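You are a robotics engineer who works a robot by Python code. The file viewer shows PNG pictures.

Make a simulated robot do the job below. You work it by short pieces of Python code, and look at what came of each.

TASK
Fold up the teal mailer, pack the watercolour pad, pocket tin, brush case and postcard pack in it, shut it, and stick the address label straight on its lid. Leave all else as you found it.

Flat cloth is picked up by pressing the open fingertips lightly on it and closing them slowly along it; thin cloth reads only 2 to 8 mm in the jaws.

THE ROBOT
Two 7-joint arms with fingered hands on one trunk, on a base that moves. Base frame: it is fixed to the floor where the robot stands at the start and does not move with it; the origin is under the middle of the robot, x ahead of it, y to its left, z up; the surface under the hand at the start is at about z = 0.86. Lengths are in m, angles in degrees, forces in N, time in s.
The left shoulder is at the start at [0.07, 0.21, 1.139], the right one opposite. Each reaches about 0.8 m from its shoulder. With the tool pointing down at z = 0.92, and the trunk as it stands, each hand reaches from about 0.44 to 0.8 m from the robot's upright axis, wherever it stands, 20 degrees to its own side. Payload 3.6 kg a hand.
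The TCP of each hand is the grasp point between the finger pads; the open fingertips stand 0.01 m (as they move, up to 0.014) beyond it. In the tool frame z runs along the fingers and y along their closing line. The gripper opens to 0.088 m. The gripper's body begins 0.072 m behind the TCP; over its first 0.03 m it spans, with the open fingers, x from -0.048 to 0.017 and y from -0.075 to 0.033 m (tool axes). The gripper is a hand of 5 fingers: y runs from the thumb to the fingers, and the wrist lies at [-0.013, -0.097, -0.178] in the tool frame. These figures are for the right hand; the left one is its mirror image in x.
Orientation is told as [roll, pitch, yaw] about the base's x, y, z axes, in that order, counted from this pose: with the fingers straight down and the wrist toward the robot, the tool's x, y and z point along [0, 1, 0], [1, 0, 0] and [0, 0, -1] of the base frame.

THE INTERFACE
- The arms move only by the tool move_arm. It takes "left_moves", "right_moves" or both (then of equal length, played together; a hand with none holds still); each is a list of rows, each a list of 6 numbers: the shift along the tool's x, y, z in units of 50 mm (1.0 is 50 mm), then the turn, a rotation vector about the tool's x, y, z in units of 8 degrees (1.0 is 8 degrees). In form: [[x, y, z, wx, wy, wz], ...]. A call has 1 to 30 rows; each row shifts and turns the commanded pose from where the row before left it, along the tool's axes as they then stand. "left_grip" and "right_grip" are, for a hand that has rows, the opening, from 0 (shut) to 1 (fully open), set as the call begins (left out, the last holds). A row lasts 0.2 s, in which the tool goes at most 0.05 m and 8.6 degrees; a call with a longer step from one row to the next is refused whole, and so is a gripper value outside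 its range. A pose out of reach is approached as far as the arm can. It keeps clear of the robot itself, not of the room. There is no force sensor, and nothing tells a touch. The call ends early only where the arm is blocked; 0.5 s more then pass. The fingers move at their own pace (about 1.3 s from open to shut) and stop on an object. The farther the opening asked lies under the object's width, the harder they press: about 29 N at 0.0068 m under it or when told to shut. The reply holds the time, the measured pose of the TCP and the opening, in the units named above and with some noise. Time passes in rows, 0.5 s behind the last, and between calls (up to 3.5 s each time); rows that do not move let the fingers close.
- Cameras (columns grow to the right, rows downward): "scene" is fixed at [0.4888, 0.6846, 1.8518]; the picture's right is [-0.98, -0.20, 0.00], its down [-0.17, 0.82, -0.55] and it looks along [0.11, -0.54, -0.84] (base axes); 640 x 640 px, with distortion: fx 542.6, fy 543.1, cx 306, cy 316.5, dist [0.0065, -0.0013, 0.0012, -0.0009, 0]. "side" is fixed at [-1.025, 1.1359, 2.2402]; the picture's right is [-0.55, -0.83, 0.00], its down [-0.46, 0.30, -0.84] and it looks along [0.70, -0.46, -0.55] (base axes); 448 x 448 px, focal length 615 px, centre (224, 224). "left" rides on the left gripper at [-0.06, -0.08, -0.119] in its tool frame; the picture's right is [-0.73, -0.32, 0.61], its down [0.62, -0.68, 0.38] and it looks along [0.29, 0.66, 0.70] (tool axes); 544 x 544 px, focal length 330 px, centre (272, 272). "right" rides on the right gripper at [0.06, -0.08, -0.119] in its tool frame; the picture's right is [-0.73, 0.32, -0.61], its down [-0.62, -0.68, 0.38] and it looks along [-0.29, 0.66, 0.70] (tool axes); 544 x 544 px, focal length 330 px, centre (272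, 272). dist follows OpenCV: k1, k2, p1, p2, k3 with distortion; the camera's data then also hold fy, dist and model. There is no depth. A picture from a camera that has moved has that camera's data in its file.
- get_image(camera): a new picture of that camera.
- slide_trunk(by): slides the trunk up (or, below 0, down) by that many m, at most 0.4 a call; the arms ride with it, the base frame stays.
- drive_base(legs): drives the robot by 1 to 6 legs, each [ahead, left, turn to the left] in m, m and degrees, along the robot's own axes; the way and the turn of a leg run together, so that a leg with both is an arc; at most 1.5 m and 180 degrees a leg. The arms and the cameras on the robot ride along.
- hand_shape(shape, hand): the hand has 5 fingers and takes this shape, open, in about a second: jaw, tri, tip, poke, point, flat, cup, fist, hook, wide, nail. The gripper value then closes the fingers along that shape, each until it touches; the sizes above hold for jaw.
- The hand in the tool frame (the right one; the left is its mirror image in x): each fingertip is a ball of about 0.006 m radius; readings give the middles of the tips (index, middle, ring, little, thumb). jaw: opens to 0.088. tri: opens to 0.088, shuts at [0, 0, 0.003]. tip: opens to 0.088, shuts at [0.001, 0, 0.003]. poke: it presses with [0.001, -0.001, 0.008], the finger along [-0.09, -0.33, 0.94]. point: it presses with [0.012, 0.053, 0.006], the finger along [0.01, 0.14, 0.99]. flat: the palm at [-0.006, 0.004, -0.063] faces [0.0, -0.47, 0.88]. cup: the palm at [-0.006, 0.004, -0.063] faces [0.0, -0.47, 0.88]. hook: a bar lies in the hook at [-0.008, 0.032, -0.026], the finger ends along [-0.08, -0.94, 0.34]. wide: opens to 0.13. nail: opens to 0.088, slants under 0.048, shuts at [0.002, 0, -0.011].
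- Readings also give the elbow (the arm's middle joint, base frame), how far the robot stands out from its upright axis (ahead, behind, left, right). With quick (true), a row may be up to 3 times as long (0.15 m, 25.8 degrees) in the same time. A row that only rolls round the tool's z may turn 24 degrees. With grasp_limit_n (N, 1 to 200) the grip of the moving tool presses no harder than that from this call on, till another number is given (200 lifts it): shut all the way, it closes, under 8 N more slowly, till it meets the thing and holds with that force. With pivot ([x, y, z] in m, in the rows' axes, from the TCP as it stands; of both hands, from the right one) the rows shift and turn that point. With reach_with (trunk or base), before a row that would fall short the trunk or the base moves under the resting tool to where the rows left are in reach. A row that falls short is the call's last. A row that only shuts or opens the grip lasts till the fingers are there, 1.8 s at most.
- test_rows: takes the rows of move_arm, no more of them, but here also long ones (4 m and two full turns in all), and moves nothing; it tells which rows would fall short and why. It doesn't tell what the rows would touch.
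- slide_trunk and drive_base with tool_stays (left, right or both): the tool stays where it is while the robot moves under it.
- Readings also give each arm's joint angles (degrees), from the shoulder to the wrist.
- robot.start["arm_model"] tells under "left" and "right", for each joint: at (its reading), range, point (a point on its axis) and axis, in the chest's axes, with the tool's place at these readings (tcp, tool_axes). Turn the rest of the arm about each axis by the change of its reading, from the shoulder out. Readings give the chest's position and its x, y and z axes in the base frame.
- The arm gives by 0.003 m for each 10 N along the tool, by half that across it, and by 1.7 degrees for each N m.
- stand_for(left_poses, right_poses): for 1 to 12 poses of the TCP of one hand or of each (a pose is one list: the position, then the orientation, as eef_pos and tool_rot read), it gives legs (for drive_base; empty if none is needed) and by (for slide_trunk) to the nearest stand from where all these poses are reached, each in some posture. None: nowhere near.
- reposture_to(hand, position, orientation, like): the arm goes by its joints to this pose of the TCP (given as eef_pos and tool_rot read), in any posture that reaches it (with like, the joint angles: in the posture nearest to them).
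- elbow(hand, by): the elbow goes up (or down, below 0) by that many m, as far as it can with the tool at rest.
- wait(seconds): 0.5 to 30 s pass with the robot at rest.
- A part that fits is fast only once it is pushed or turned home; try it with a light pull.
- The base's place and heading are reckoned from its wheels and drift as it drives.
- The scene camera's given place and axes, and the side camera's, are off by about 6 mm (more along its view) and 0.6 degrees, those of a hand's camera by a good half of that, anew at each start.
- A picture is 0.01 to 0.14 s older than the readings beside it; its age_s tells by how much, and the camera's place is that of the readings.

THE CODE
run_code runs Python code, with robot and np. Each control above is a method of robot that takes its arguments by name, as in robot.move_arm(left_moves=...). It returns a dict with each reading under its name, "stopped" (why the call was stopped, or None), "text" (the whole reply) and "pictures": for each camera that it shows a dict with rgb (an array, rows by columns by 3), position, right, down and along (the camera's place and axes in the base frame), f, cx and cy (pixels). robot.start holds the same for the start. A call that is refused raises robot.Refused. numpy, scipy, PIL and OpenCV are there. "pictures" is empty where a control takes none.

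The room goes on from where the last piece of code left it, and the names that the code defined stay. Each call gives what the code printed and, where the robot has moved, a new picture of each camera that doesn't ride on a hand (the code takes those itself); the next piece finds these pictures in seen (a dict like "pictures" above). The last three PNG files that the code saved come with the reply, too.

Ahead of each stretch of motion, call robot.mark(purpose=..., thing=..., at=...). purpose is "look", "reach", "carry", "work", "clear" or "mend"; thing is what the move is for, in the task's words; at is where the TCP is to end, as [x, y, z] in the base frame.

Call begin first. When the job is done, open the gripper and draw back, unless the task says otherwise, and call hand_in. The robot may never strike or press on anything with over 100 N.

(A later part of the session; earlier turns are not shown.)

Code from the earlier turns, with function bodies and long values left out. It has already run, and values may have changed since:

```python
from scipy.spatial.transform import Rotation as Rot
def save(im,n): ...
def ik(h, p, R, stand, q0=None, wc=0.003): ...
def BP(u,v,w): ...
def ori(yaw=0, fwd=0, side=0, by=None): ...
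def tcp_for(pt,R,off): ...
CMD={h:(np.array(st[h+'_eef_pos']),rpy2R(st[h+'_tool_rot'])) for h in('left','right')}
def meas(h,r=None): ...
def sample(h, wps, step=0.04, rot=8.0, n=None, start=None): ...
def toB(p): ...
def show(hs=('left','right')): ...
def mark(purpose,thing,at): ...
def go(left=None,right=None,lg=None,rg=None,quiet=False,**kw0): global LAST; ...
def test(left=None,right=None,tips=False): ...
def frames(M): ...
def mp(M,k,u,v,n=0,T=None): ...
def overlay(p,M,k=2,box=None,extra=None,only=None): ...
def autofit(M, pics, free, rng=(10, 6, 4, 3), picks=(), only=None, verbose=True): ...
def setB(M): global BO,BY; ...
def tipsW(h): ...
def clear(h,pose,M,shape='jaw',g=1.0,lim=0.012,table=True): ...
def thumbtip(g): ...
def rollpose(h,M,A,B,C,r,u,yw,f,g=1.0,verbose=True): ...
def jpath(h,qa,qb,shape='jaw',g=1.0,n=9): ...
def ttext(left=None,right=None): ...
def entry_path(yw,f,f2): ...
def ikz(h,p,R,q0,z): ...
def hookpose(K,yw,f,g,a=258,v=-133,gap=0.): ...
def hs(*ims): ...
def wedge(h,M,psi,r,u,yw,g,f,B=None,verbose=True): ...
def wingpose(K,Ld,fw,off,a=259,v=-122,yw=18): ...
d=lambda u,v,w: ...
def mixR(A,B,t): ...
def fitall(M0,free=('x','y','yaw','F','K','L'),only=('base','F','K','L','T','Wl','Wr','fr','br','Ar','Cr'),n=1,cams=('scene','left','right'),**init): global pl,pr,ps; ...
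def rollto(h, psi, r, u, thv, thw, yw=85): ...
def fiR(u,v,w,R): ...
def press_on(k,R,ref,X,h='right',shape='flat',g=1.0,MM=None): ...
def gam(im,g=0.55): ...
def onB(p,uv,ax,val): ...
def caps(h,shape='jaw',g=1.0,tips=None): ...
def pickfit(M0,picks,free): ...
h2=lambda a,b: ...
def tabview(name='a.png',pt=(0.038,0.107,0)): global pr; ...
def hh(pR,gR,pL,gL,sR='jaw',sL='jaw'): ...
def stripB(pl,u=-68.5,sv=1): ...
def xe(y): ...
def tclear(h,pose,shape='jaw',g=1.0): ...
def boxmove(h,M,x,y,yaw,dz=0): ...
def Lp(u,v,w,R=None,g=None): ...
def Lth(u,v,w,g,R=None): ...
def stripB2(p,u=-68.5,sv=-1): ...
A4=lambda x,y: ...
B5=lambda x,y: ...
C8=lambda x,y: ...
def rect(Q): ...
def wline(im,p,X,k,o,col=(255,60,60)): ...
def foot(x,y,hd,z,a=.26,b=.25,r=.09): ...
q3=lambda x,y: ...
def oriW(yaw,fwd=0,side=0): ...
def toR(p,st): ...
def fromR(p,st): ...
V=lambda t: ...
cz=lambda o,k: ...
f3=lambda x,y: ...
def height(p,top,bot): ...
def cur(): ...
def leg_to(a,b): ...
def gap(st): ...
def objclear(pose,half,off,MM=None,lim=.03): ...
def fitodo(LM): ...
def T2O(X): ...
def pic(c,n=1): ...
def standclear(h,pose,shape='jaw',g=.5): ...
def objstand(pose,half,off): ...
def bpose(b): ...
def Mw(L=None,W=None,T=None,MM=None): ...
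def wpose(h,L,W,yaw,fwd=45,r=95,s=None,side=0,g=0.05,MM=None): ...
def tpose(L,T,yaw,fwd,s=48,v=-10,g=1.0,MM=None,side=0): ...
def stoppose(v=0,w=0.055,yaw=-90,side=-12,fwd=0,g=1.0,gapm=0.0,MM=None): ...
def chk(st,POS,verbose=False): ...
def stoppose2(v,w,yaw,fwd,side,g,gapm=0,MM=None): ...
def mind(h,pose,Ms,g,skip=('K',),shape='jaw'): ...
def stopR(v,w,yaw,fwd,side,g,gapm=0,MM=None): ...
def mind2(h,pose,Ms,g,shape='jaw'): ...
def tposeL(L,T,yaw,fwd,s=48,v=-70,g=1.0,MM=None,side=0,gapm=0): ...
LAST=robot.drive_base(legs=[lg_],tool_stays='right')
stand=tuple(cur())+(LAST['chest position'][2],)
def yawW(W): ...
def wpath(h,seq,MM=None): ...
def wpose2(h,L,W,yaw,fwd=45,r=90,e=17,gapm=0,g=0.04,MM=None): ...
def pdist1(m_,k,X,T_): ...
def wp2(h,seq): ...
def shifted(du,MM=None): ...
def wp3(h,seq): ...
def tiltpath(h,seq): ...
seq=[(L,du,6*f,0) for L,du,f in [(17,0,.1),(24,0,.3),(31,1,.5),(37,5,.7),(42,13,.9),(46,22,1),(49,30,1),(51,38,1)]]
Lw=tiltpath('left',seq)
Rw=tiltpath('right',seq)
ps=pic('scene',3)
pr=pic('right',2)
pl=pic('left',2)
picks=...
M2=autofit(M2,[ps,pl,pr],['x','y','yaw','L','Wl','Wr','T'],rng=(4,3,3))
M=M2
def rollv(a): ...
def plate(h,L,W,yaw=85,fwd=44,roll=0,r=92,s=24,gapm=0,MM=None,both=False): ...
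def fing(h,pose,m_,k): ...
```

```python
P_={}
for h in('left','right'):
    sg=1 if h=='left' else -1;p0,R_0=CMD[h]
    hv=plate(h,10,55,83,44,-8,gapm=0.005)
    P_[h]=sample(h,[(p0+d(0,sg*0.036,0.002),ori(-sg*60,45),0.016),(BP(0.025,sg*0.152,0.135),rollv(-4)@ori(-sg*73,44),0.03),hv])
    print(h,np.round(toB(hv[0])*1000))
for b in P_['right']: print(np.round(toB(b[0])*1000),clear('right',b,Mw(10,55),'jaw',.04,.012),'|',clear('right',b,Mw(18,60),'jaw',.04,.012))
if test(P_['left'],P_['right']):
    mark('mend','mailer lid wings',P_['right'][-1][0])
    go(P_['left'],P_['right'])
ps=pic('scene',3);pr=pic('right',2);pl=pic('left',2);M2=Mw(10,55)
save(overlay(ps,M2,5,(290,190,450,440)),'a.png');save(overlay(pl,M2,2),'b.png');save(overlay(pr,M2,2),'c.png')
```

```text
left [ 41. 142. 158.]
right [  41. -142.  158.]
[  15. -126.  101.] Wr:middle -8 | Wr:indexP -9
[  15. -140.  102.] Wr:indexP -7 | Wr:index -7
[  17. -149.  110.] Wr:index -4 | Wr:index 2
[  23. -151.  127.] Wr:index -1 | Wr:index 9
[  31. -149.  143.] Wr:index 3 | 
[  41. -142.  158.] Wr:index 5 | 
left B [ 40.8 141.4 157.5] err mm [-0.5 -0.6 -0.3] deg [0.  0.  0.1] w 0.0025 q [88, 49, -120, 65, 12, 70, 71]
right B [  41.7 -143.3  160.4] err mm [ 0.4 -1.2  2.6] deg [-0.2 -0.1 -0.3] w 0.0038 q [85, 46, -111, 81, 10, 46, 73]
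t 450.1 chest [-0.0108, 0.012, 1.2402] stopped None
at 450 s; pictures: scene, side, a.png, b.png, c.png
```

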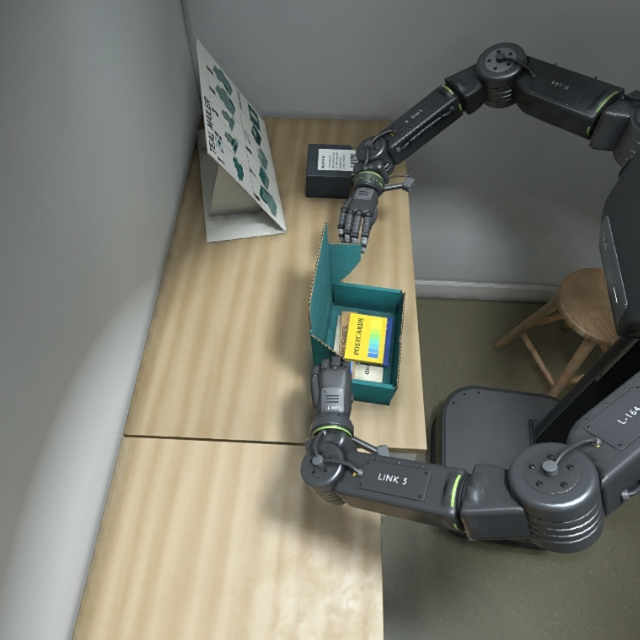

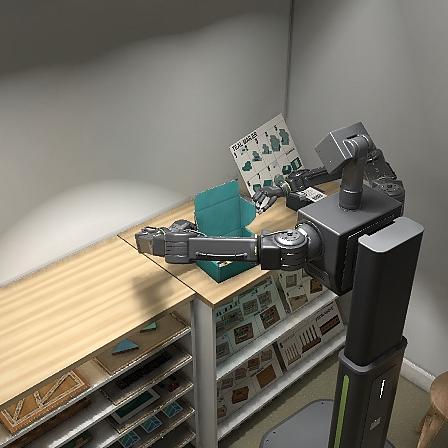

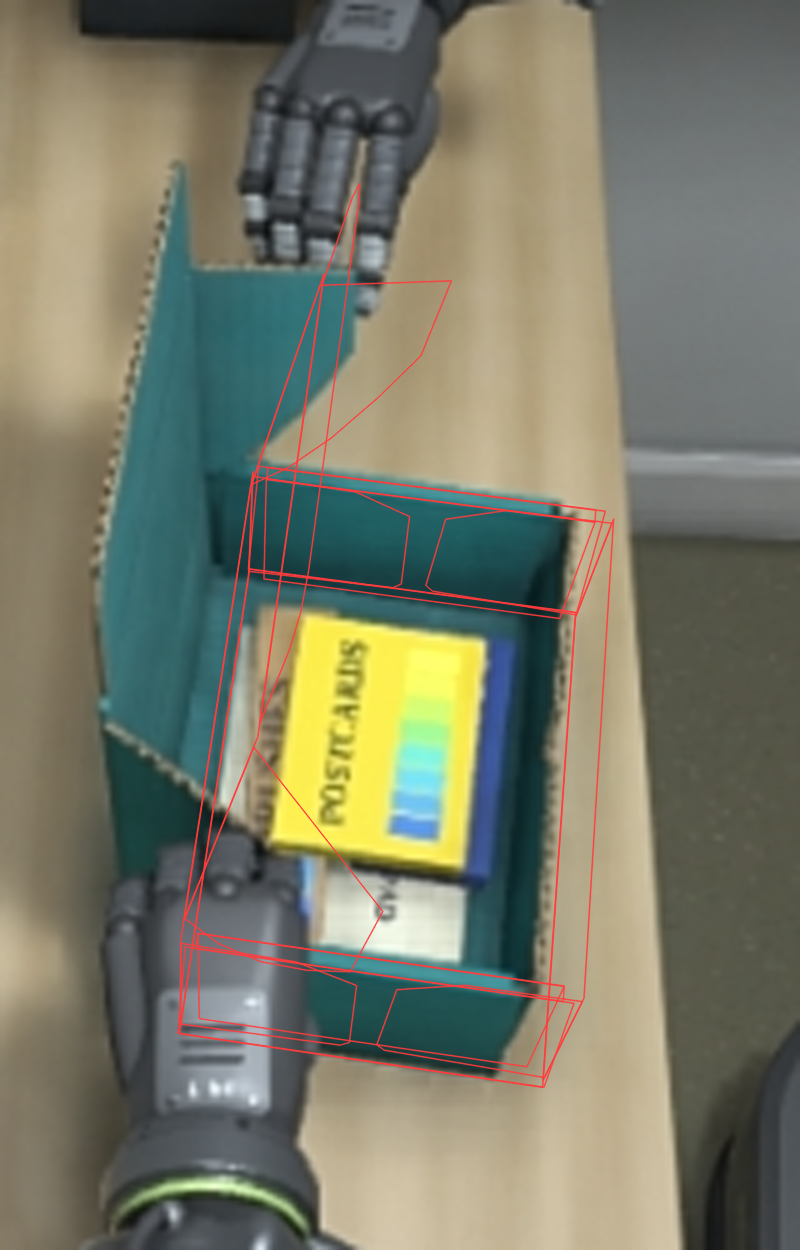

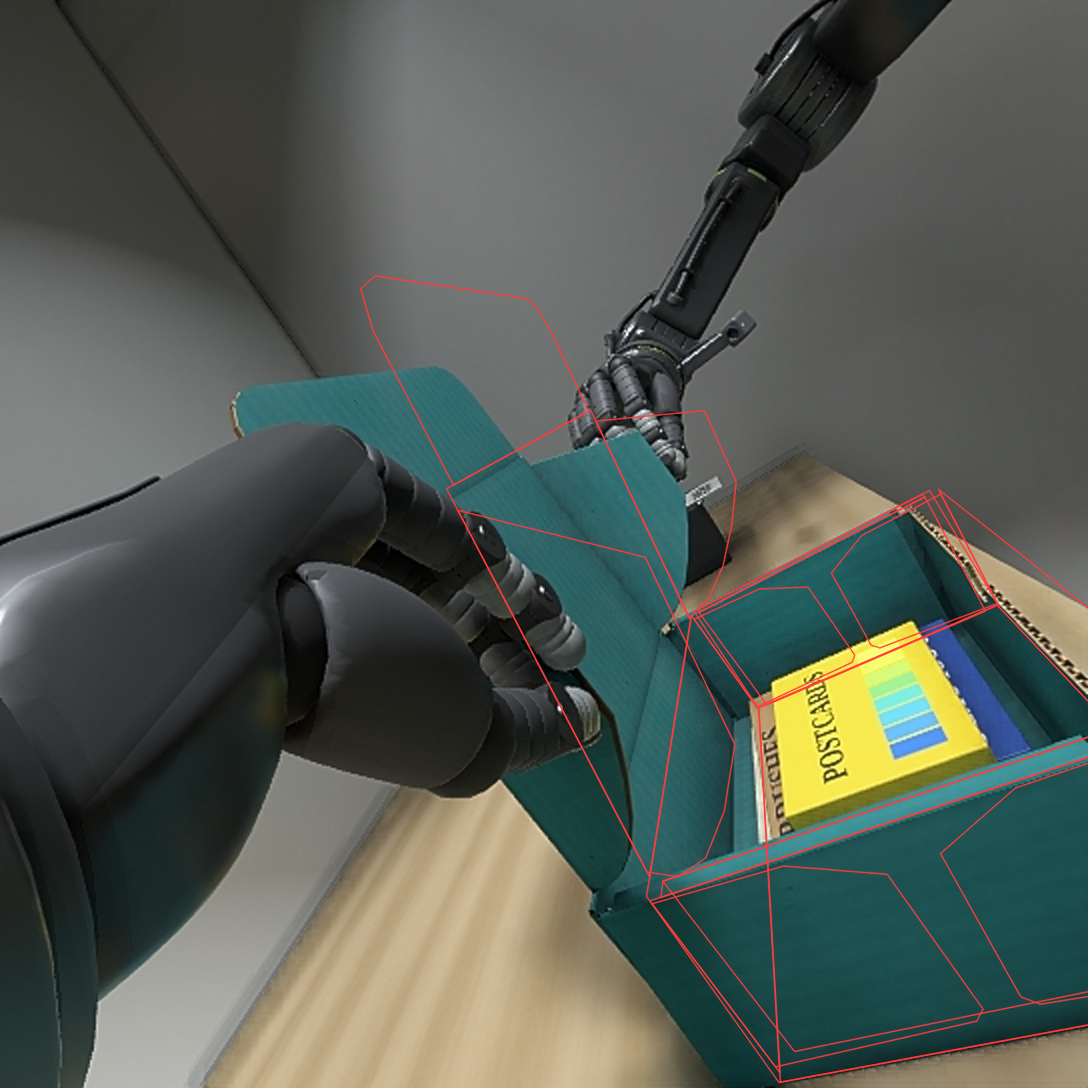

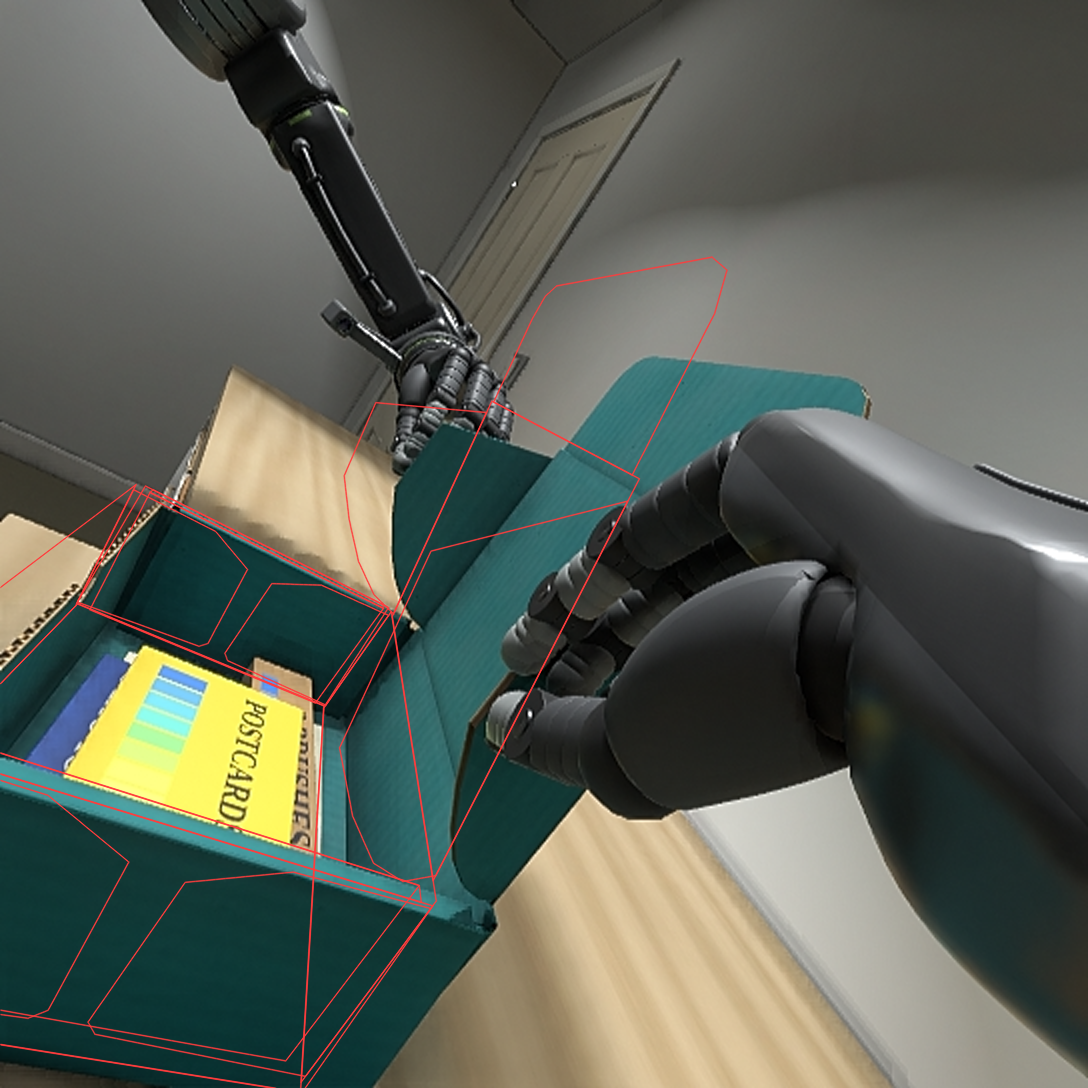

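```python
fS=cz((290,190),5)
picks=[(pl,'L',(287,-102.5),h2(521,456)),(pl,'Wr',(256,-168.5),h2(638,433)),(pl,'Wr',(208,-168.5),h2(684,490)),(pl,'Wl',(208,168.5),h2(606,712)),
(pr,'L',(287,102.5),h2(562,448)),(pr,'Wl',(256,168.5),h2(441,424)),(pr,'Wl',(208,168.5),h2(397,482)),(pr,'Wr',(208,-168.5),h2(474,722)),(pr,'base',(72,-113),h2(440,997)),
(ps,'base',(-72,113),fS(496,1075)),(ps,'F',(-147,-110.5),fS(573,512)),(ps,'Wr',(256,-168.5),fS(358,270)),(ps,'Wr',(208,-168.5),fS(353,352)),(ps,'L',(287,102.5),fS(101,705))]
M2=pickfit(Mw(-5,65,MM=shifted(20)),picks,['x','y','yaw','L','Wl','Wr'])
M2=autofit(M2,[ps,pl,pr],['x','y','yaw','L','Wl','Wr'],rng=(4,3,3))
save(overlay(ps,M2,5,(290,190,450,440)),'a.png');save(overlay(pl,M2,2),'b.png');save(overlay(pr,M2,2),'c.png')
for h in('left','right'):
    k='Wl' if h=='left' else 'Wr';T_=frames(M2)[k];print(np.round((tipsW(h)-T_[1])@T_[0]*1000,1));print(fing(h,meas(h),M2,k))
```

```text
{'x': 0.5176, 'y': 0.1294, 'yaw': 2.5343, 'L': 2.1601, 'Wl': 92.0179, 'Wr': 61.0429} [ -6.7   3.5  -4.5   6.   -5.7  11.2   7.7   3.5  -3.6  -2.7  -1.3   1.9
  -0.9   7.2   2.9  -3.1 -24.7  22.9  -8.6   9.4  -8.7   7.3  -4.8   6.8
  -5.9   6.   -1.7  12.1]
{'x': np.float64(0.5235), 'y': np.float64(0.1076), 'yaw': np.float64(3.4), 'L': np.float64(2.8), 'Wl': np.float64(84.9), 'Wr': np.float64(83.0)} n {'base': 20, 'F': 51, 'K': 3, 'L': 34, 'T': 39, 'Wl': 16, 'Al': 36, 'Bl': 28, 'Cl': 35, 'Wr': 25, 'fr': 9, 'Ar': 35, 'Br': 41, 'Cr': 42, 'br': 5, 'bl': 5, 'fl': 15} med 0.59
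[[234.7 177.2 -23.9]
 [233.  164.3 -28.9]
 [233.2 150.  -32.9]
 [239.8 137.  -40.8]
 [222.5 176.7 -38.6]]
{}
[[ 238.6 -180.9  -22.2]
 [ 235.7 -166.7  -24.9]
 [ 237.3 -154.5  -29.3]
 [ 243.5 -142.7  -39.5]
 [ 226.5 -180.8  -35. ]]
{}
at 450 s; pictures: a.png, b.png, c.png
```

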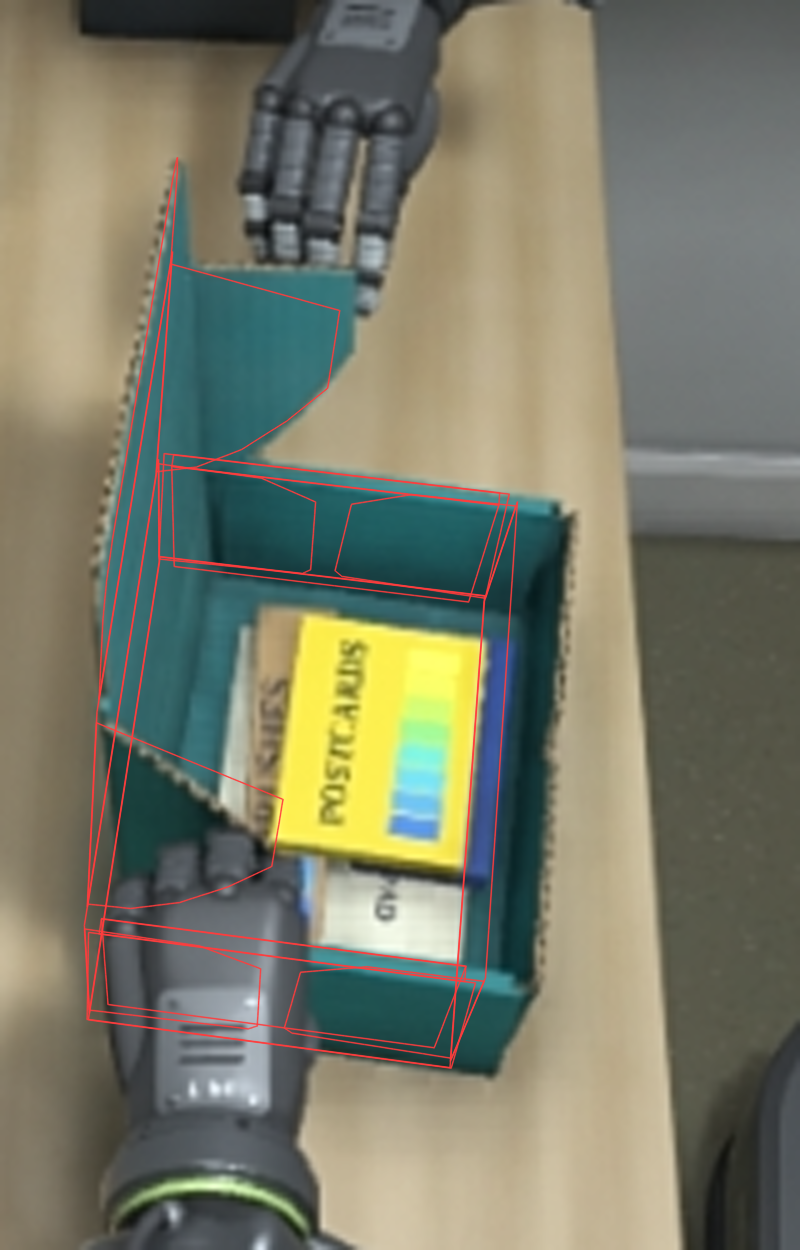

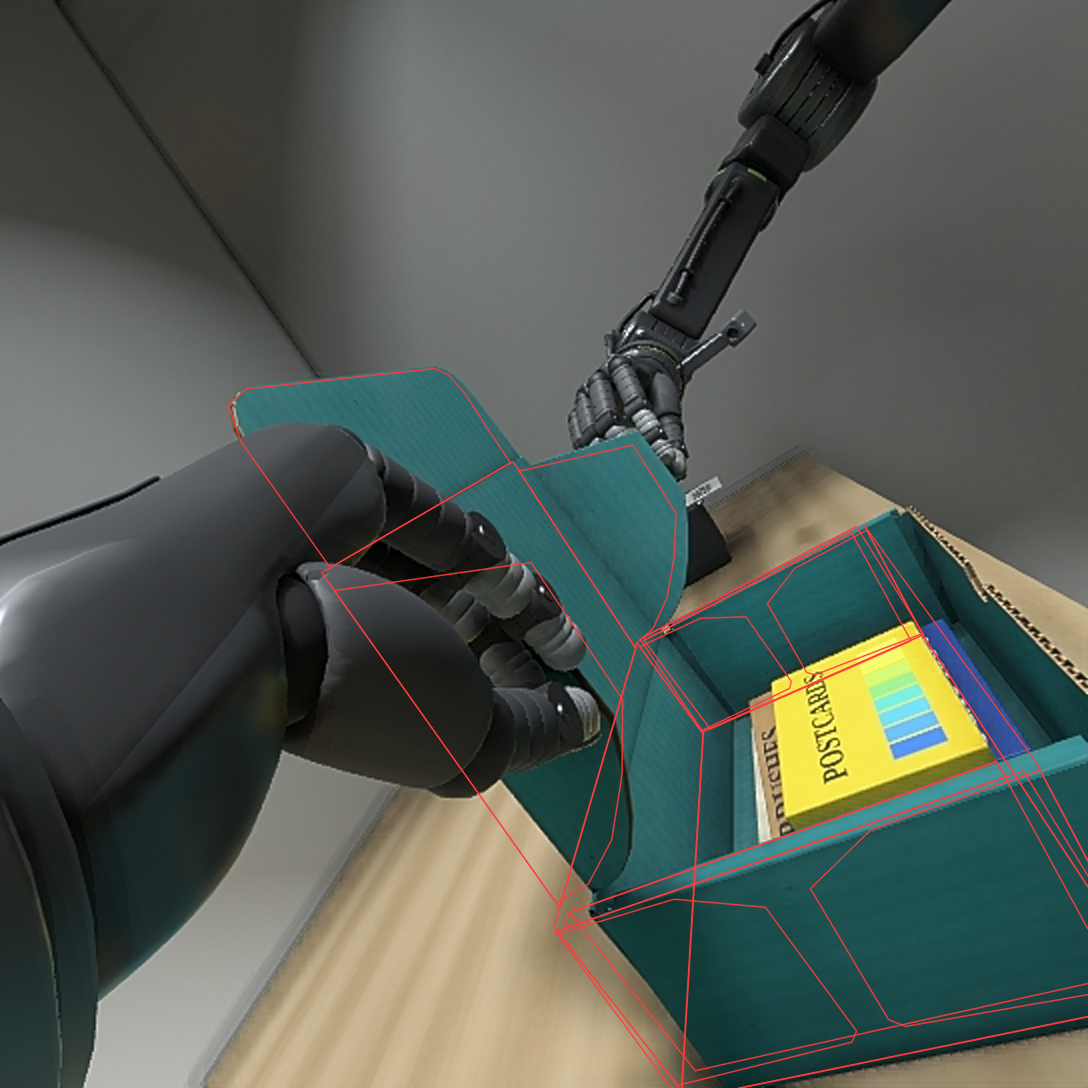

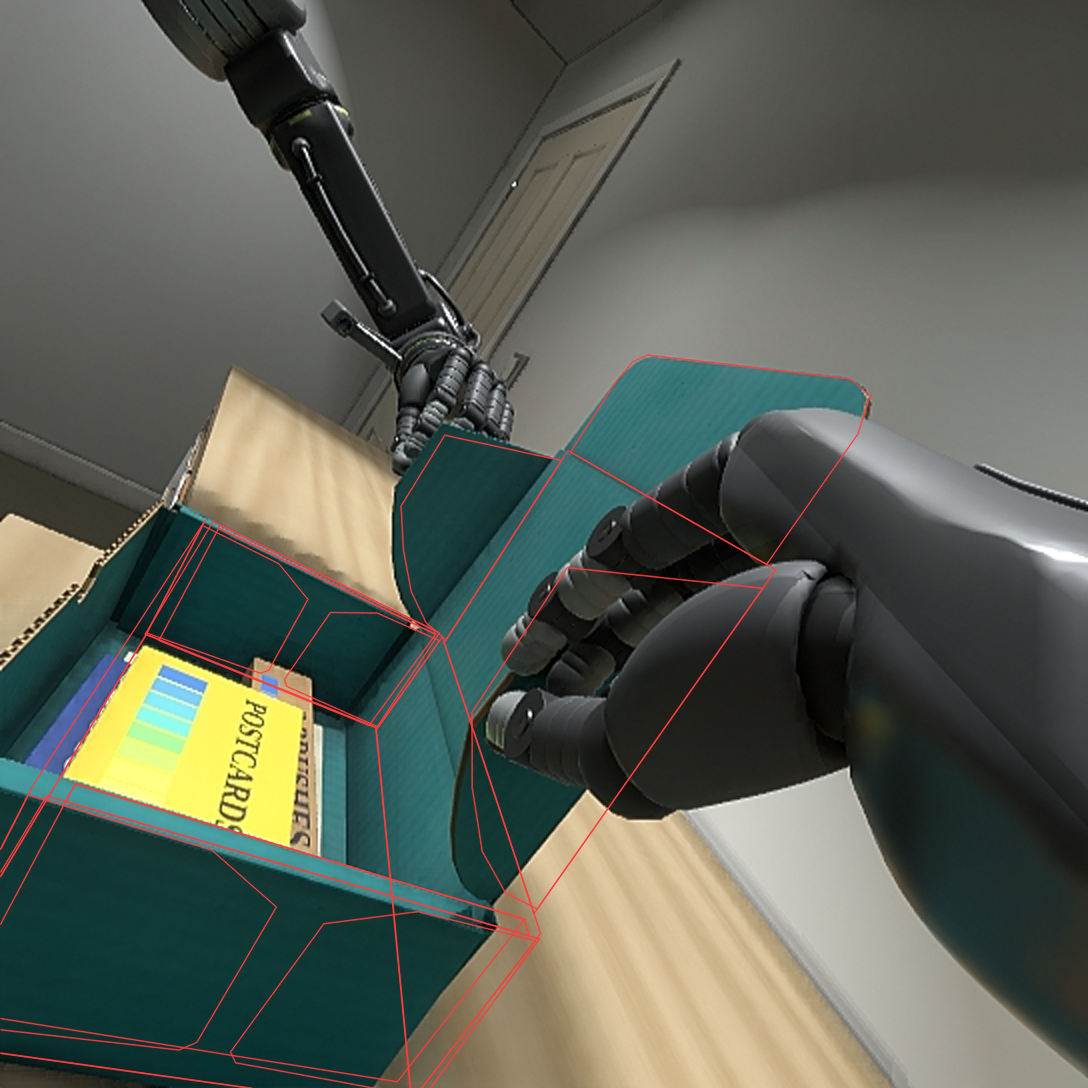

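```python
picks=[q for q in picks if not(q[0] is pr and q[1]=='base')]
M2=pickfit(Mw(-5,65,MM=shifted(20)),picks,['x','y','yaw','L','Wl','Wr'])
M2=autofit(M2,[ps,pl,pr],['x','y','yaw','L','Wl','Wr'],rng=(3,3))
save(overlay(ps,M2,5,(290,190,450,440)),'a.png');save(overlay(pl,M2,2),'b.png');save(overlay(pr,M2,2),'c.png')
for h in('left','right'):
    k='Wl' if h=='left' else 'Wr';T_=frames(M2)[k];print(np.round((tipsW(h)-T_[1])@T_[0]*1000,1));print(fing(h,meas(h),M2,k))
```

```text
{'x': 0.5051, 'y': 0.107, 'yaw': 2.5159, 'L': -3.2893, 'Wl': 65.978, 'Wr': 65.4072} [-0.5  0.5 -1.2 -2.1 -0.  -0.   2.3  1.5  1.4  0.7  2.3 -1.4 -0.1  1.2
 -1.  -0.2 -0.8  0.1 -1.5 -0.3 -1.  -1.4  0.1 -1.7  0.4  1.2]
{'x': np.float64(0.5046), 'y': np.float64(0.1064), 'yaw': np.float64(2.5), 'L': np.float64(-2.6), 'Wl': np.float64(63.8), 'Wr': np.float64(63.4)} n {'base': 23, 'F': 88, 'L': 28, 'T': 40, 'Wl': 27, 'fl': 22, 'Al': 58, 'Bl': 29, 'Cl': 37, 'Wr': 29, 'fr': 16, 'Ar': 52, 'Br': 47, 'Cr': 48, 'K': 6, 'br': 8, 'bl': 8} med 0.51
[[228.8 173.    0.4]
 [228.4 162.8  -9. ]
 [230.  151.1 -18.1]
 [237.8 142.7 -30. ]
 [216.8 177.  -13.9]]
{'indexP': 8.0, 'index': -1.9, 'middle': 1.5}
[[ 232.8 -172.3   -0. ]
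 [ 231.2 -159.5   -7.2]
 [ 234.  -149.6  -15.2]
 [ 241.5 -142.2  -28.4]
 [ 220.8 -175.3  -12.7]]
{'index': -3.4, 'middle': 0.3, 'thumb': 6.5}
at 450 s; pictures: a.png, b.png, c.png
```

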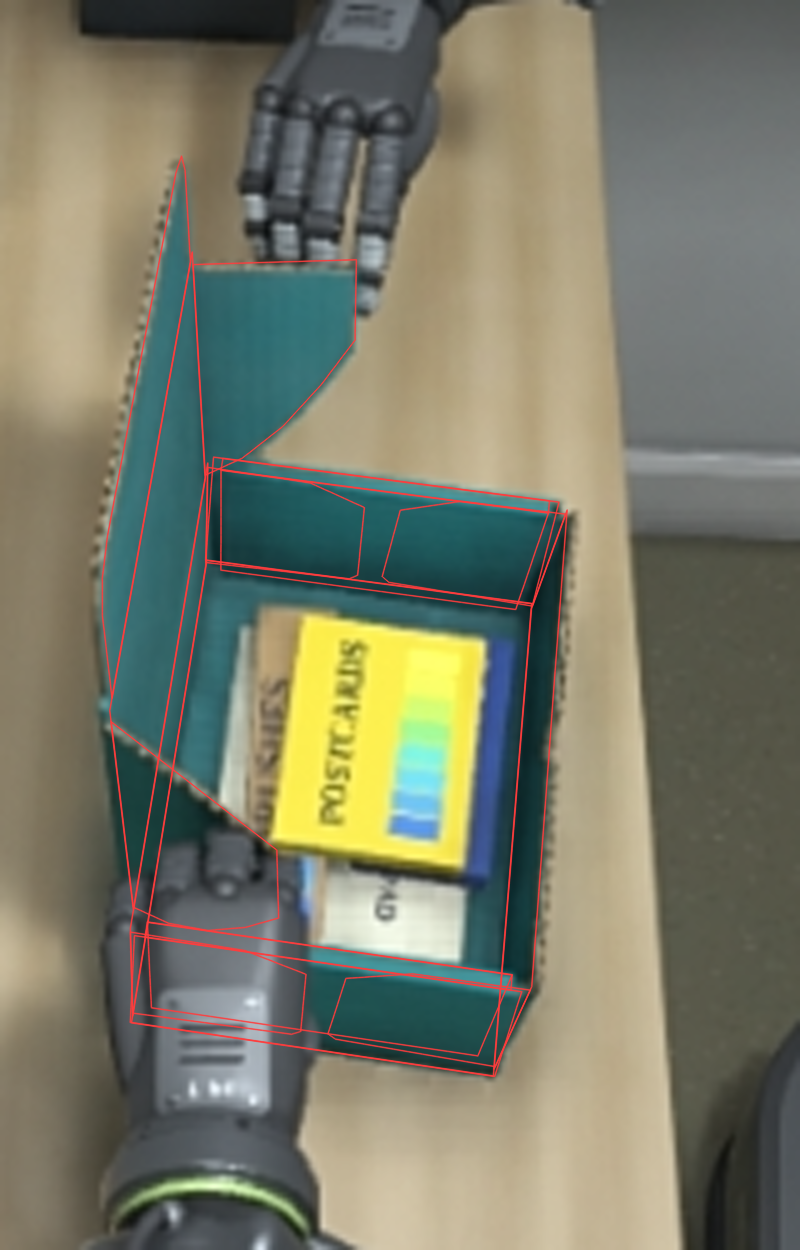

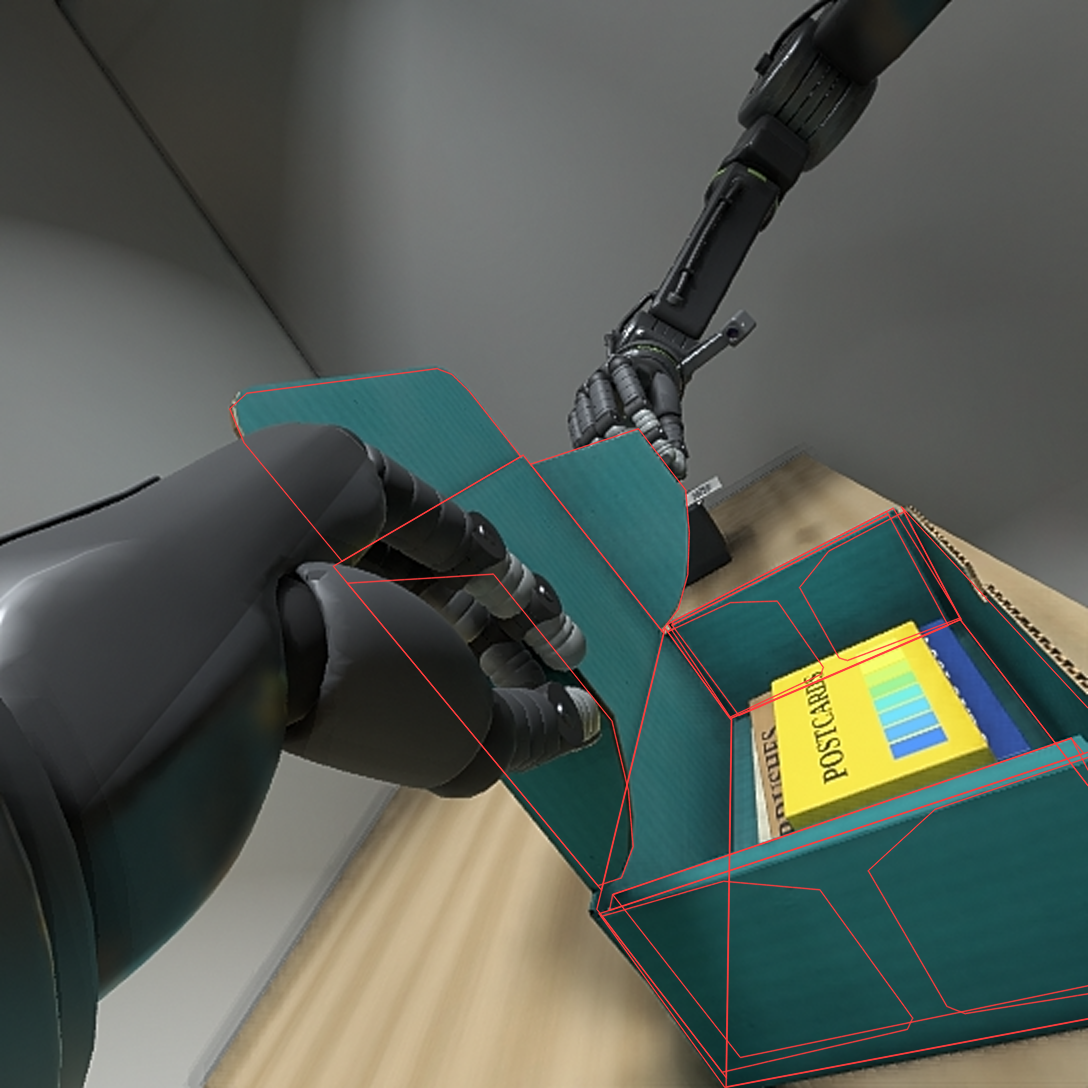

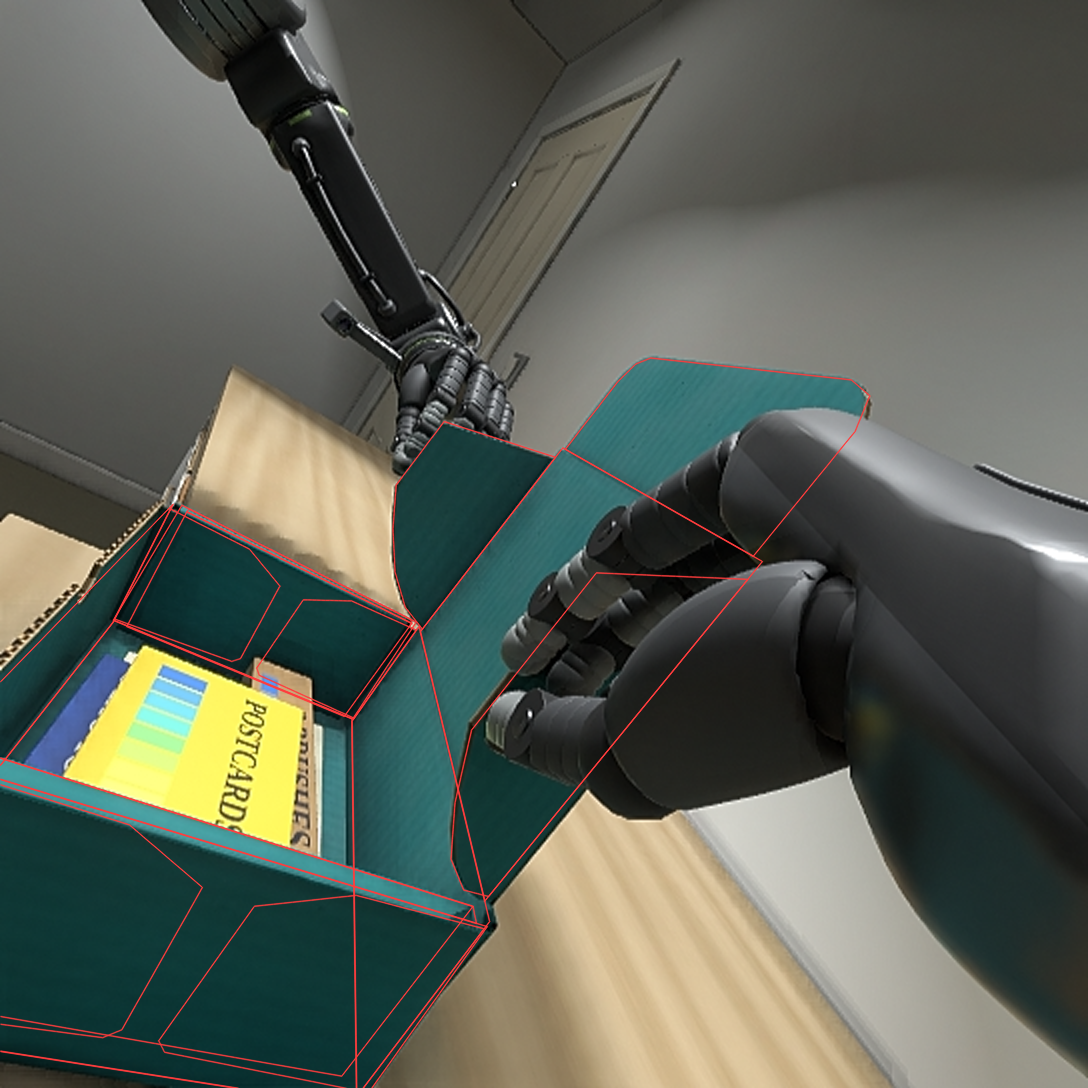

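```python
M=M2;M['T']=0;setB(M);show()
P_={}
for h in('left','right'):
    sg=1 if h=='left' else -1;p0,R_0=CMD[h]
    hv=plate(h,8,52,83,44,-8,gapm=0.005)
    P_[h]=[(p0+d(-0.003,sg*0.009,0),R_0),(p0+d(-0.005,sg*0.019,0),R_0),(p0+d(-0.002,sg*0.023,0),R_0),(p0+d(0.010,sg*0.018,0),hv[1]),hv]
for b in P_['right']: print(np.round(toB(b[0])*1000),clear('right',b,Mw(-2,55),'jaw',.04,.012),'|',clear('right',b,Mw(8,55),'jaw',.04,.012))
if test(P_['left'],P_['right']):
    mark('mend','mailer lid wings',P_['right'][-1][0])
    go(P_['left'],P_['right'])
ps=pic('scene',3);pr=pic('right',2);pl=pic('left',2);M2=Mw(8,58)
save(overlay(ps,M2,5,(290,190,450,440)),'a.png');save(overlay(pl,M2,2),'b.png');save(overlay(pr,M2,2),'c.png')
```

```text
left B [ 21.4 143.1 157.5] err mm [-0.5 -0.6 -0.3] deg [0.  0.  0.1] w 0.0025 q [88, 49, -120, 65, 12, 70, 71]
right B [  22.4 -141.6  160.4] err mm [ 0.4 -1.2  2.6] deg [-0.2 -0.1 -0.3] w 0.0038 q [85, 46, -111, 81, 10, 46, 73]
t 450.1 chest [-0.0108, 0.012, 1.2402] stopped None
[  19. -149.  158.] Wr:middle -3 | Wr:index -4
[  17. -159.  158.] Wr:middle 5 | Wr:index 4
[  20. -163.  158.] Wr:middle 10 | Wr:index 9
[  32. -158.  158.] Wr:index 3 | Wr:index 11
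[  44. -145.  159.] Wr:index -2 | Wr:index 7
left B [ 43.6 144.5 159.5] err mm [-0.7 -0.4  0.5] deg [0.  0.  0.1] w 0.0028 q [86, 44, -118, 56, 13, 74, 73]
right B [  44.  -144.9  160.2] err mm [-0.4 -0.   1.2] deg [-0.1  0.1 -0. ] w 0.0044 q [84, 42, -110, 74, 10, 50, 74]
t 451.8 chest [-0.0105, 0.0121, 1.2402] stopped None
at 452 s; pictures: scene, side, a.png, b.png, c.png
```

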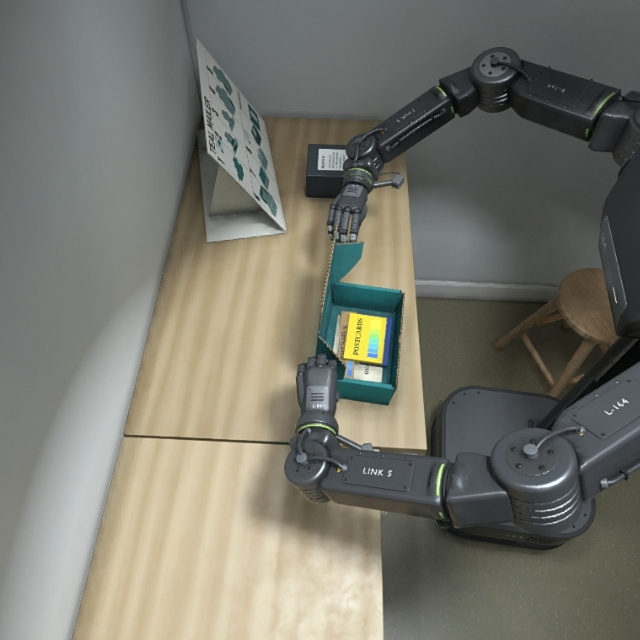

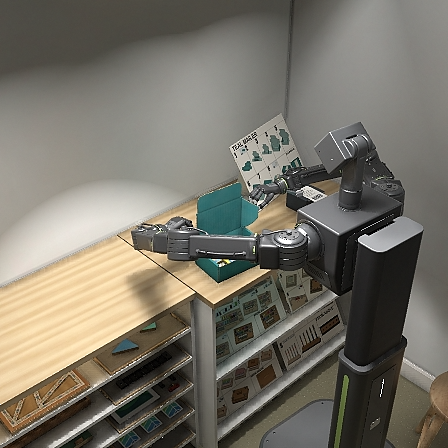

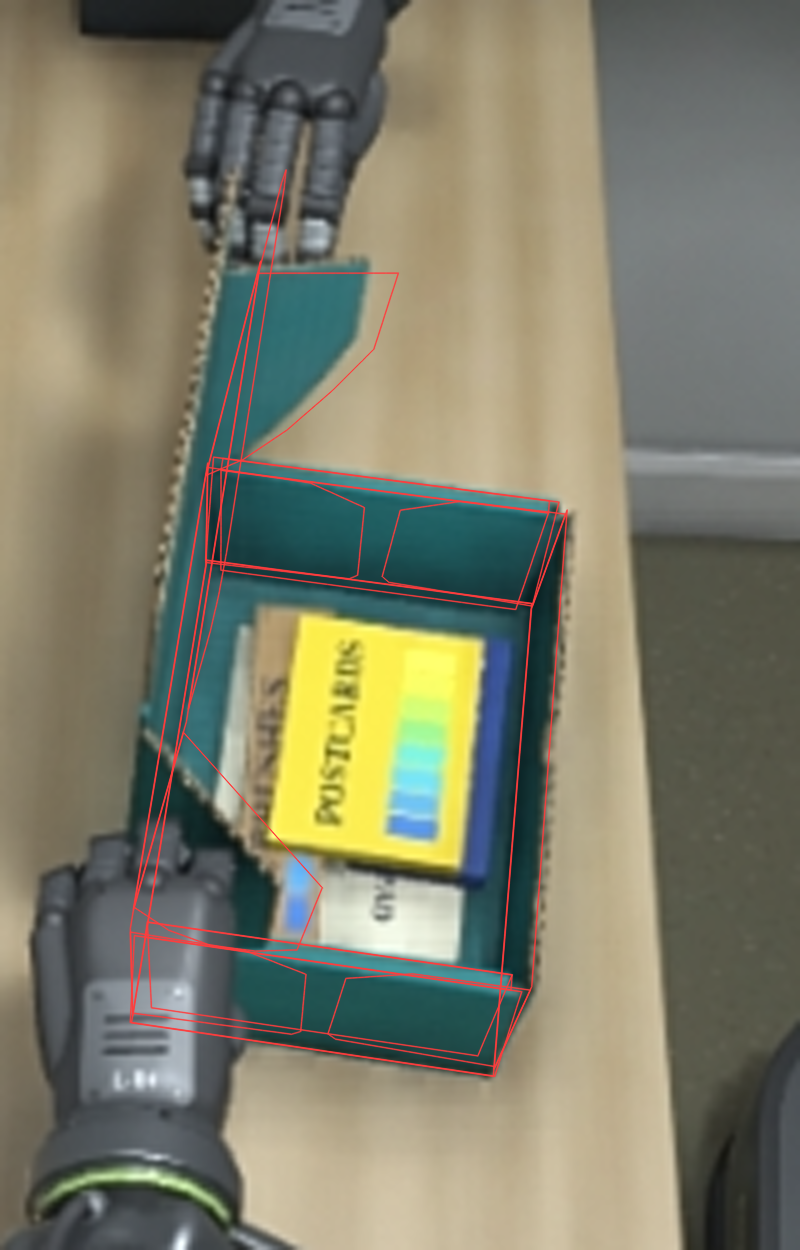

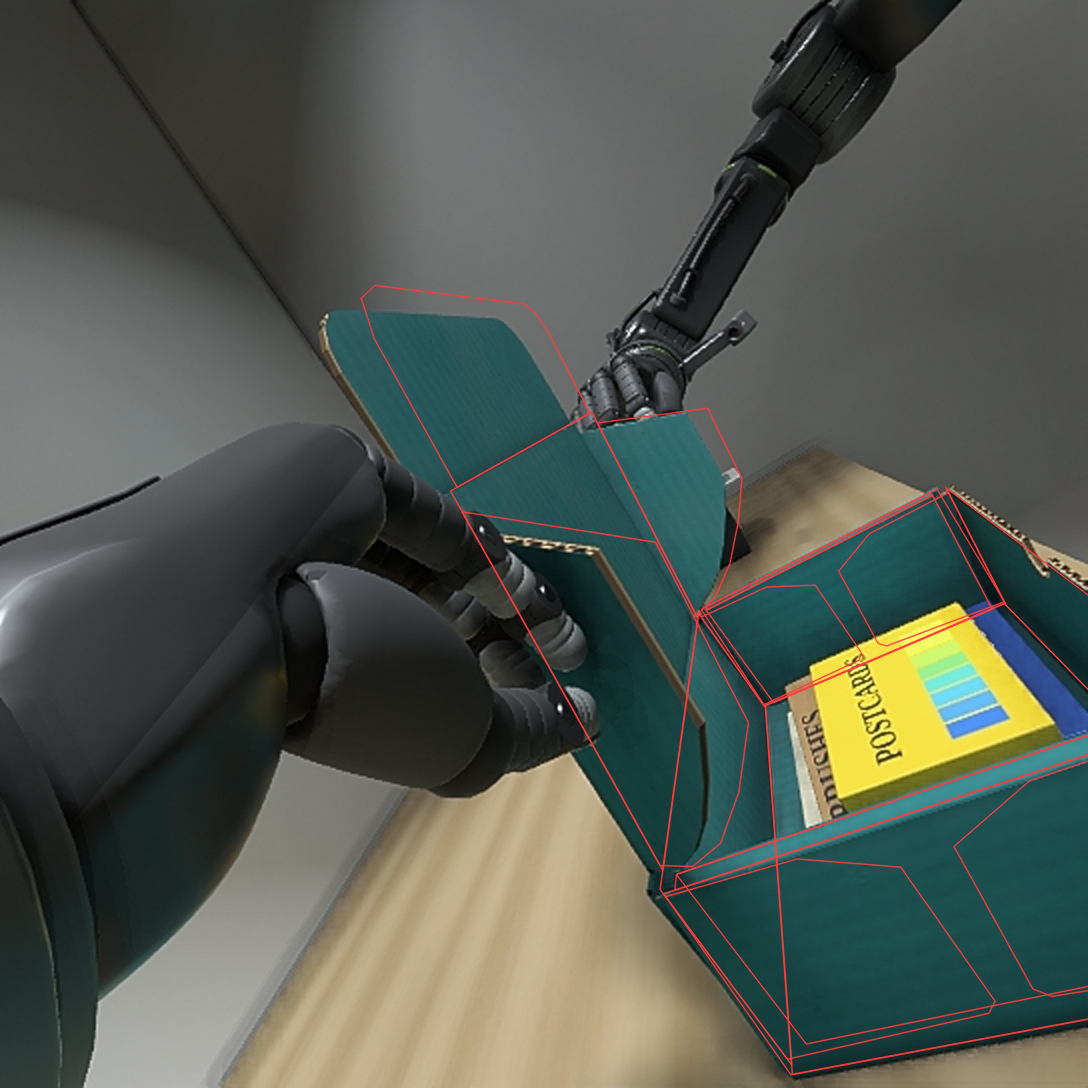

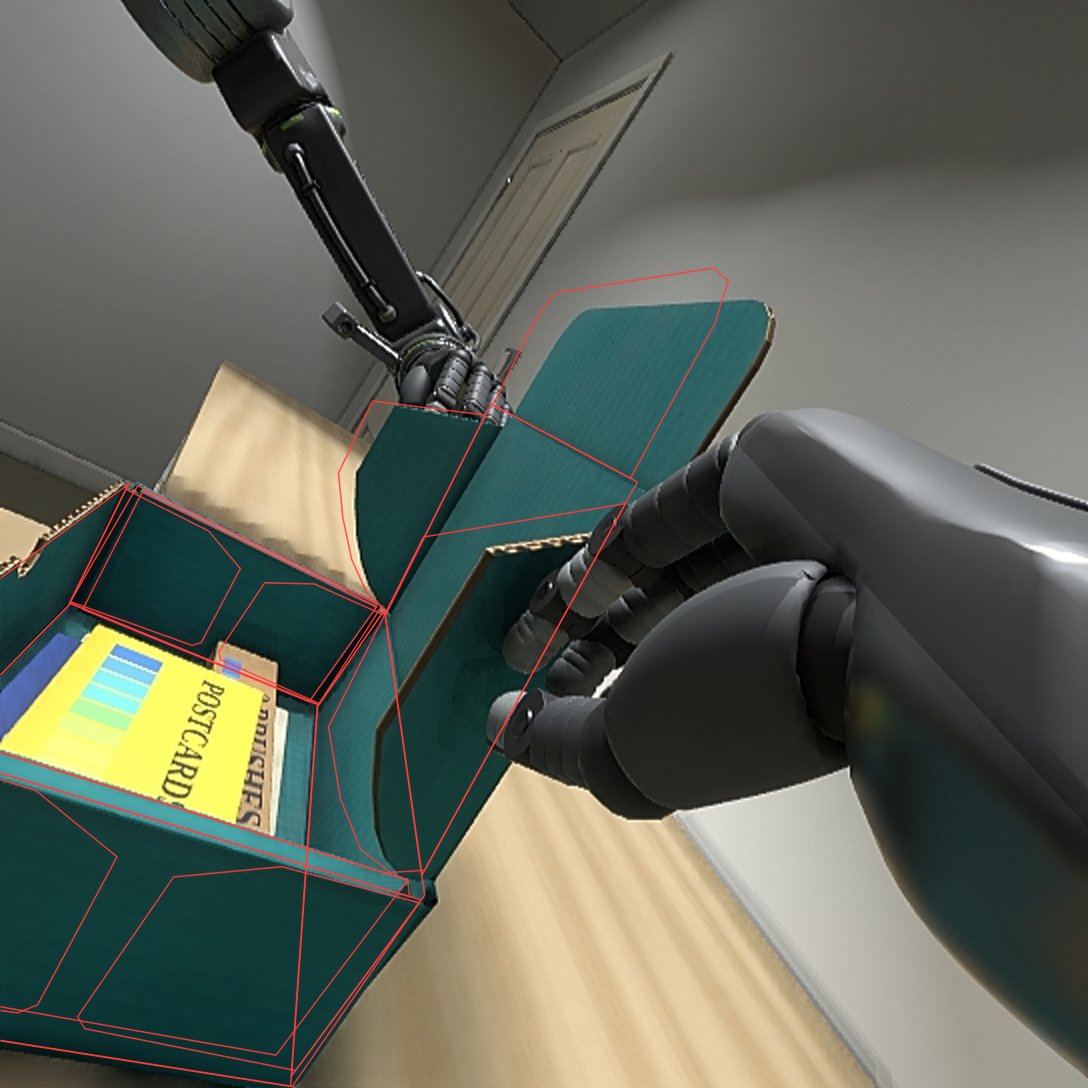

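```python
picks=[(pl,'Wr',(256,-168.5),h2(686,413)),(pl,'Wr',(208,-168.5),h2(722,478)),(pl,'Wl',(208,168.5),h2(703,724)),(pl,'Wl',(256,168.5),h2(597,551)),
(pr,'Wl',(256,168.5),h2(398,406)),(pr,'Wl',(208,168.5),h2(357,468)),(pr,'Wr',(208,-168.5),h2(379,733)),(pr,'Wr',(256,-168.5),h2(489,551)),
(ps,'base',(-72,113),fS(494,1075)),(ps,'F',(-147,-110.5),fS(571,512)),(ps,'Wr',(256,-168.5),fS(368,259)),(ps,'Wr',(208,-168.5),fS(356,343)),(ps,'L',(287,102.5),fS(143,708))]
M2=pickfit(Mw(3,55),picks,['x','y','yaw','L','Wl','Wr'])
M2=autofit(M2,[ps,pl,pr],['x','y','yaw','L','Wl','Wr'],rng=(3,3))
save(overlay(pl,M2,2),'b.png');save(overlay(pr,M2,2),'c.png')
for h in('left','right'):
    k='Wl' if h=='left' else 'Wr';T_=frames(M2)['L'];print(np.round((tipsW(h)-T_[1])@T_[0]*1000,1));print(fing(h,meas(h),M2,k))
```

```text
{'x': 0.507, 'y': 0.1066, 'yaw': 2.4041, 'L': 3.3305, 'Wl': 56.1103, 'Wr': 54.349} [-0.8 -0.5  1.   0.   0.6 -0.2 -1.   0.5 -1.6 -0.8 -1.   2.3 -1.  -0.4
  0.7 -0.4 -1.5 -0.2 -1.9 -0.5 -0.2 -1.2 -0.6 -2.3  0.4  1.3]
{'x': np.float64(0.5074), 'y': np.float64(0.1067), 'yaw': np.float64(3.1), 'L': np.float64(3.8), 'Wl': np.float64(52.3), 'Wr': np.float64(54.8)} n {'base': 27, 'F': 74, 'K': 28, 'L': 54, 'T': 41, 'Wl': 46, 'fl': 21, 'Al': 64, 'Wr': 59, 'br': 11, 'fr': 9, 'Ar': 50, 'Br': 44, 'Cr': 46, 'Bl': 28, 'Cl': 37, 'bl': 8} med 0.76
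[[237.6 135.6  33.1]
 [235.1 136.7  19.1]
 [234.7 140.8   5. ]
 [241.1 147.6  -8.7]
 [224.5 148.7  31.3]]
{'index': -0.8}
[[ 238.5 -137.5   35.2]
 [ 235.2 -138.4   20.8]
 [ 236.5 -141.2    8.2]
 [ 242.5 -149.8   -5. ]
 [ 226.2 -150.2   33.7]]
{'index': 0.8}
at 452 s; pictures: b.png, c.png
```

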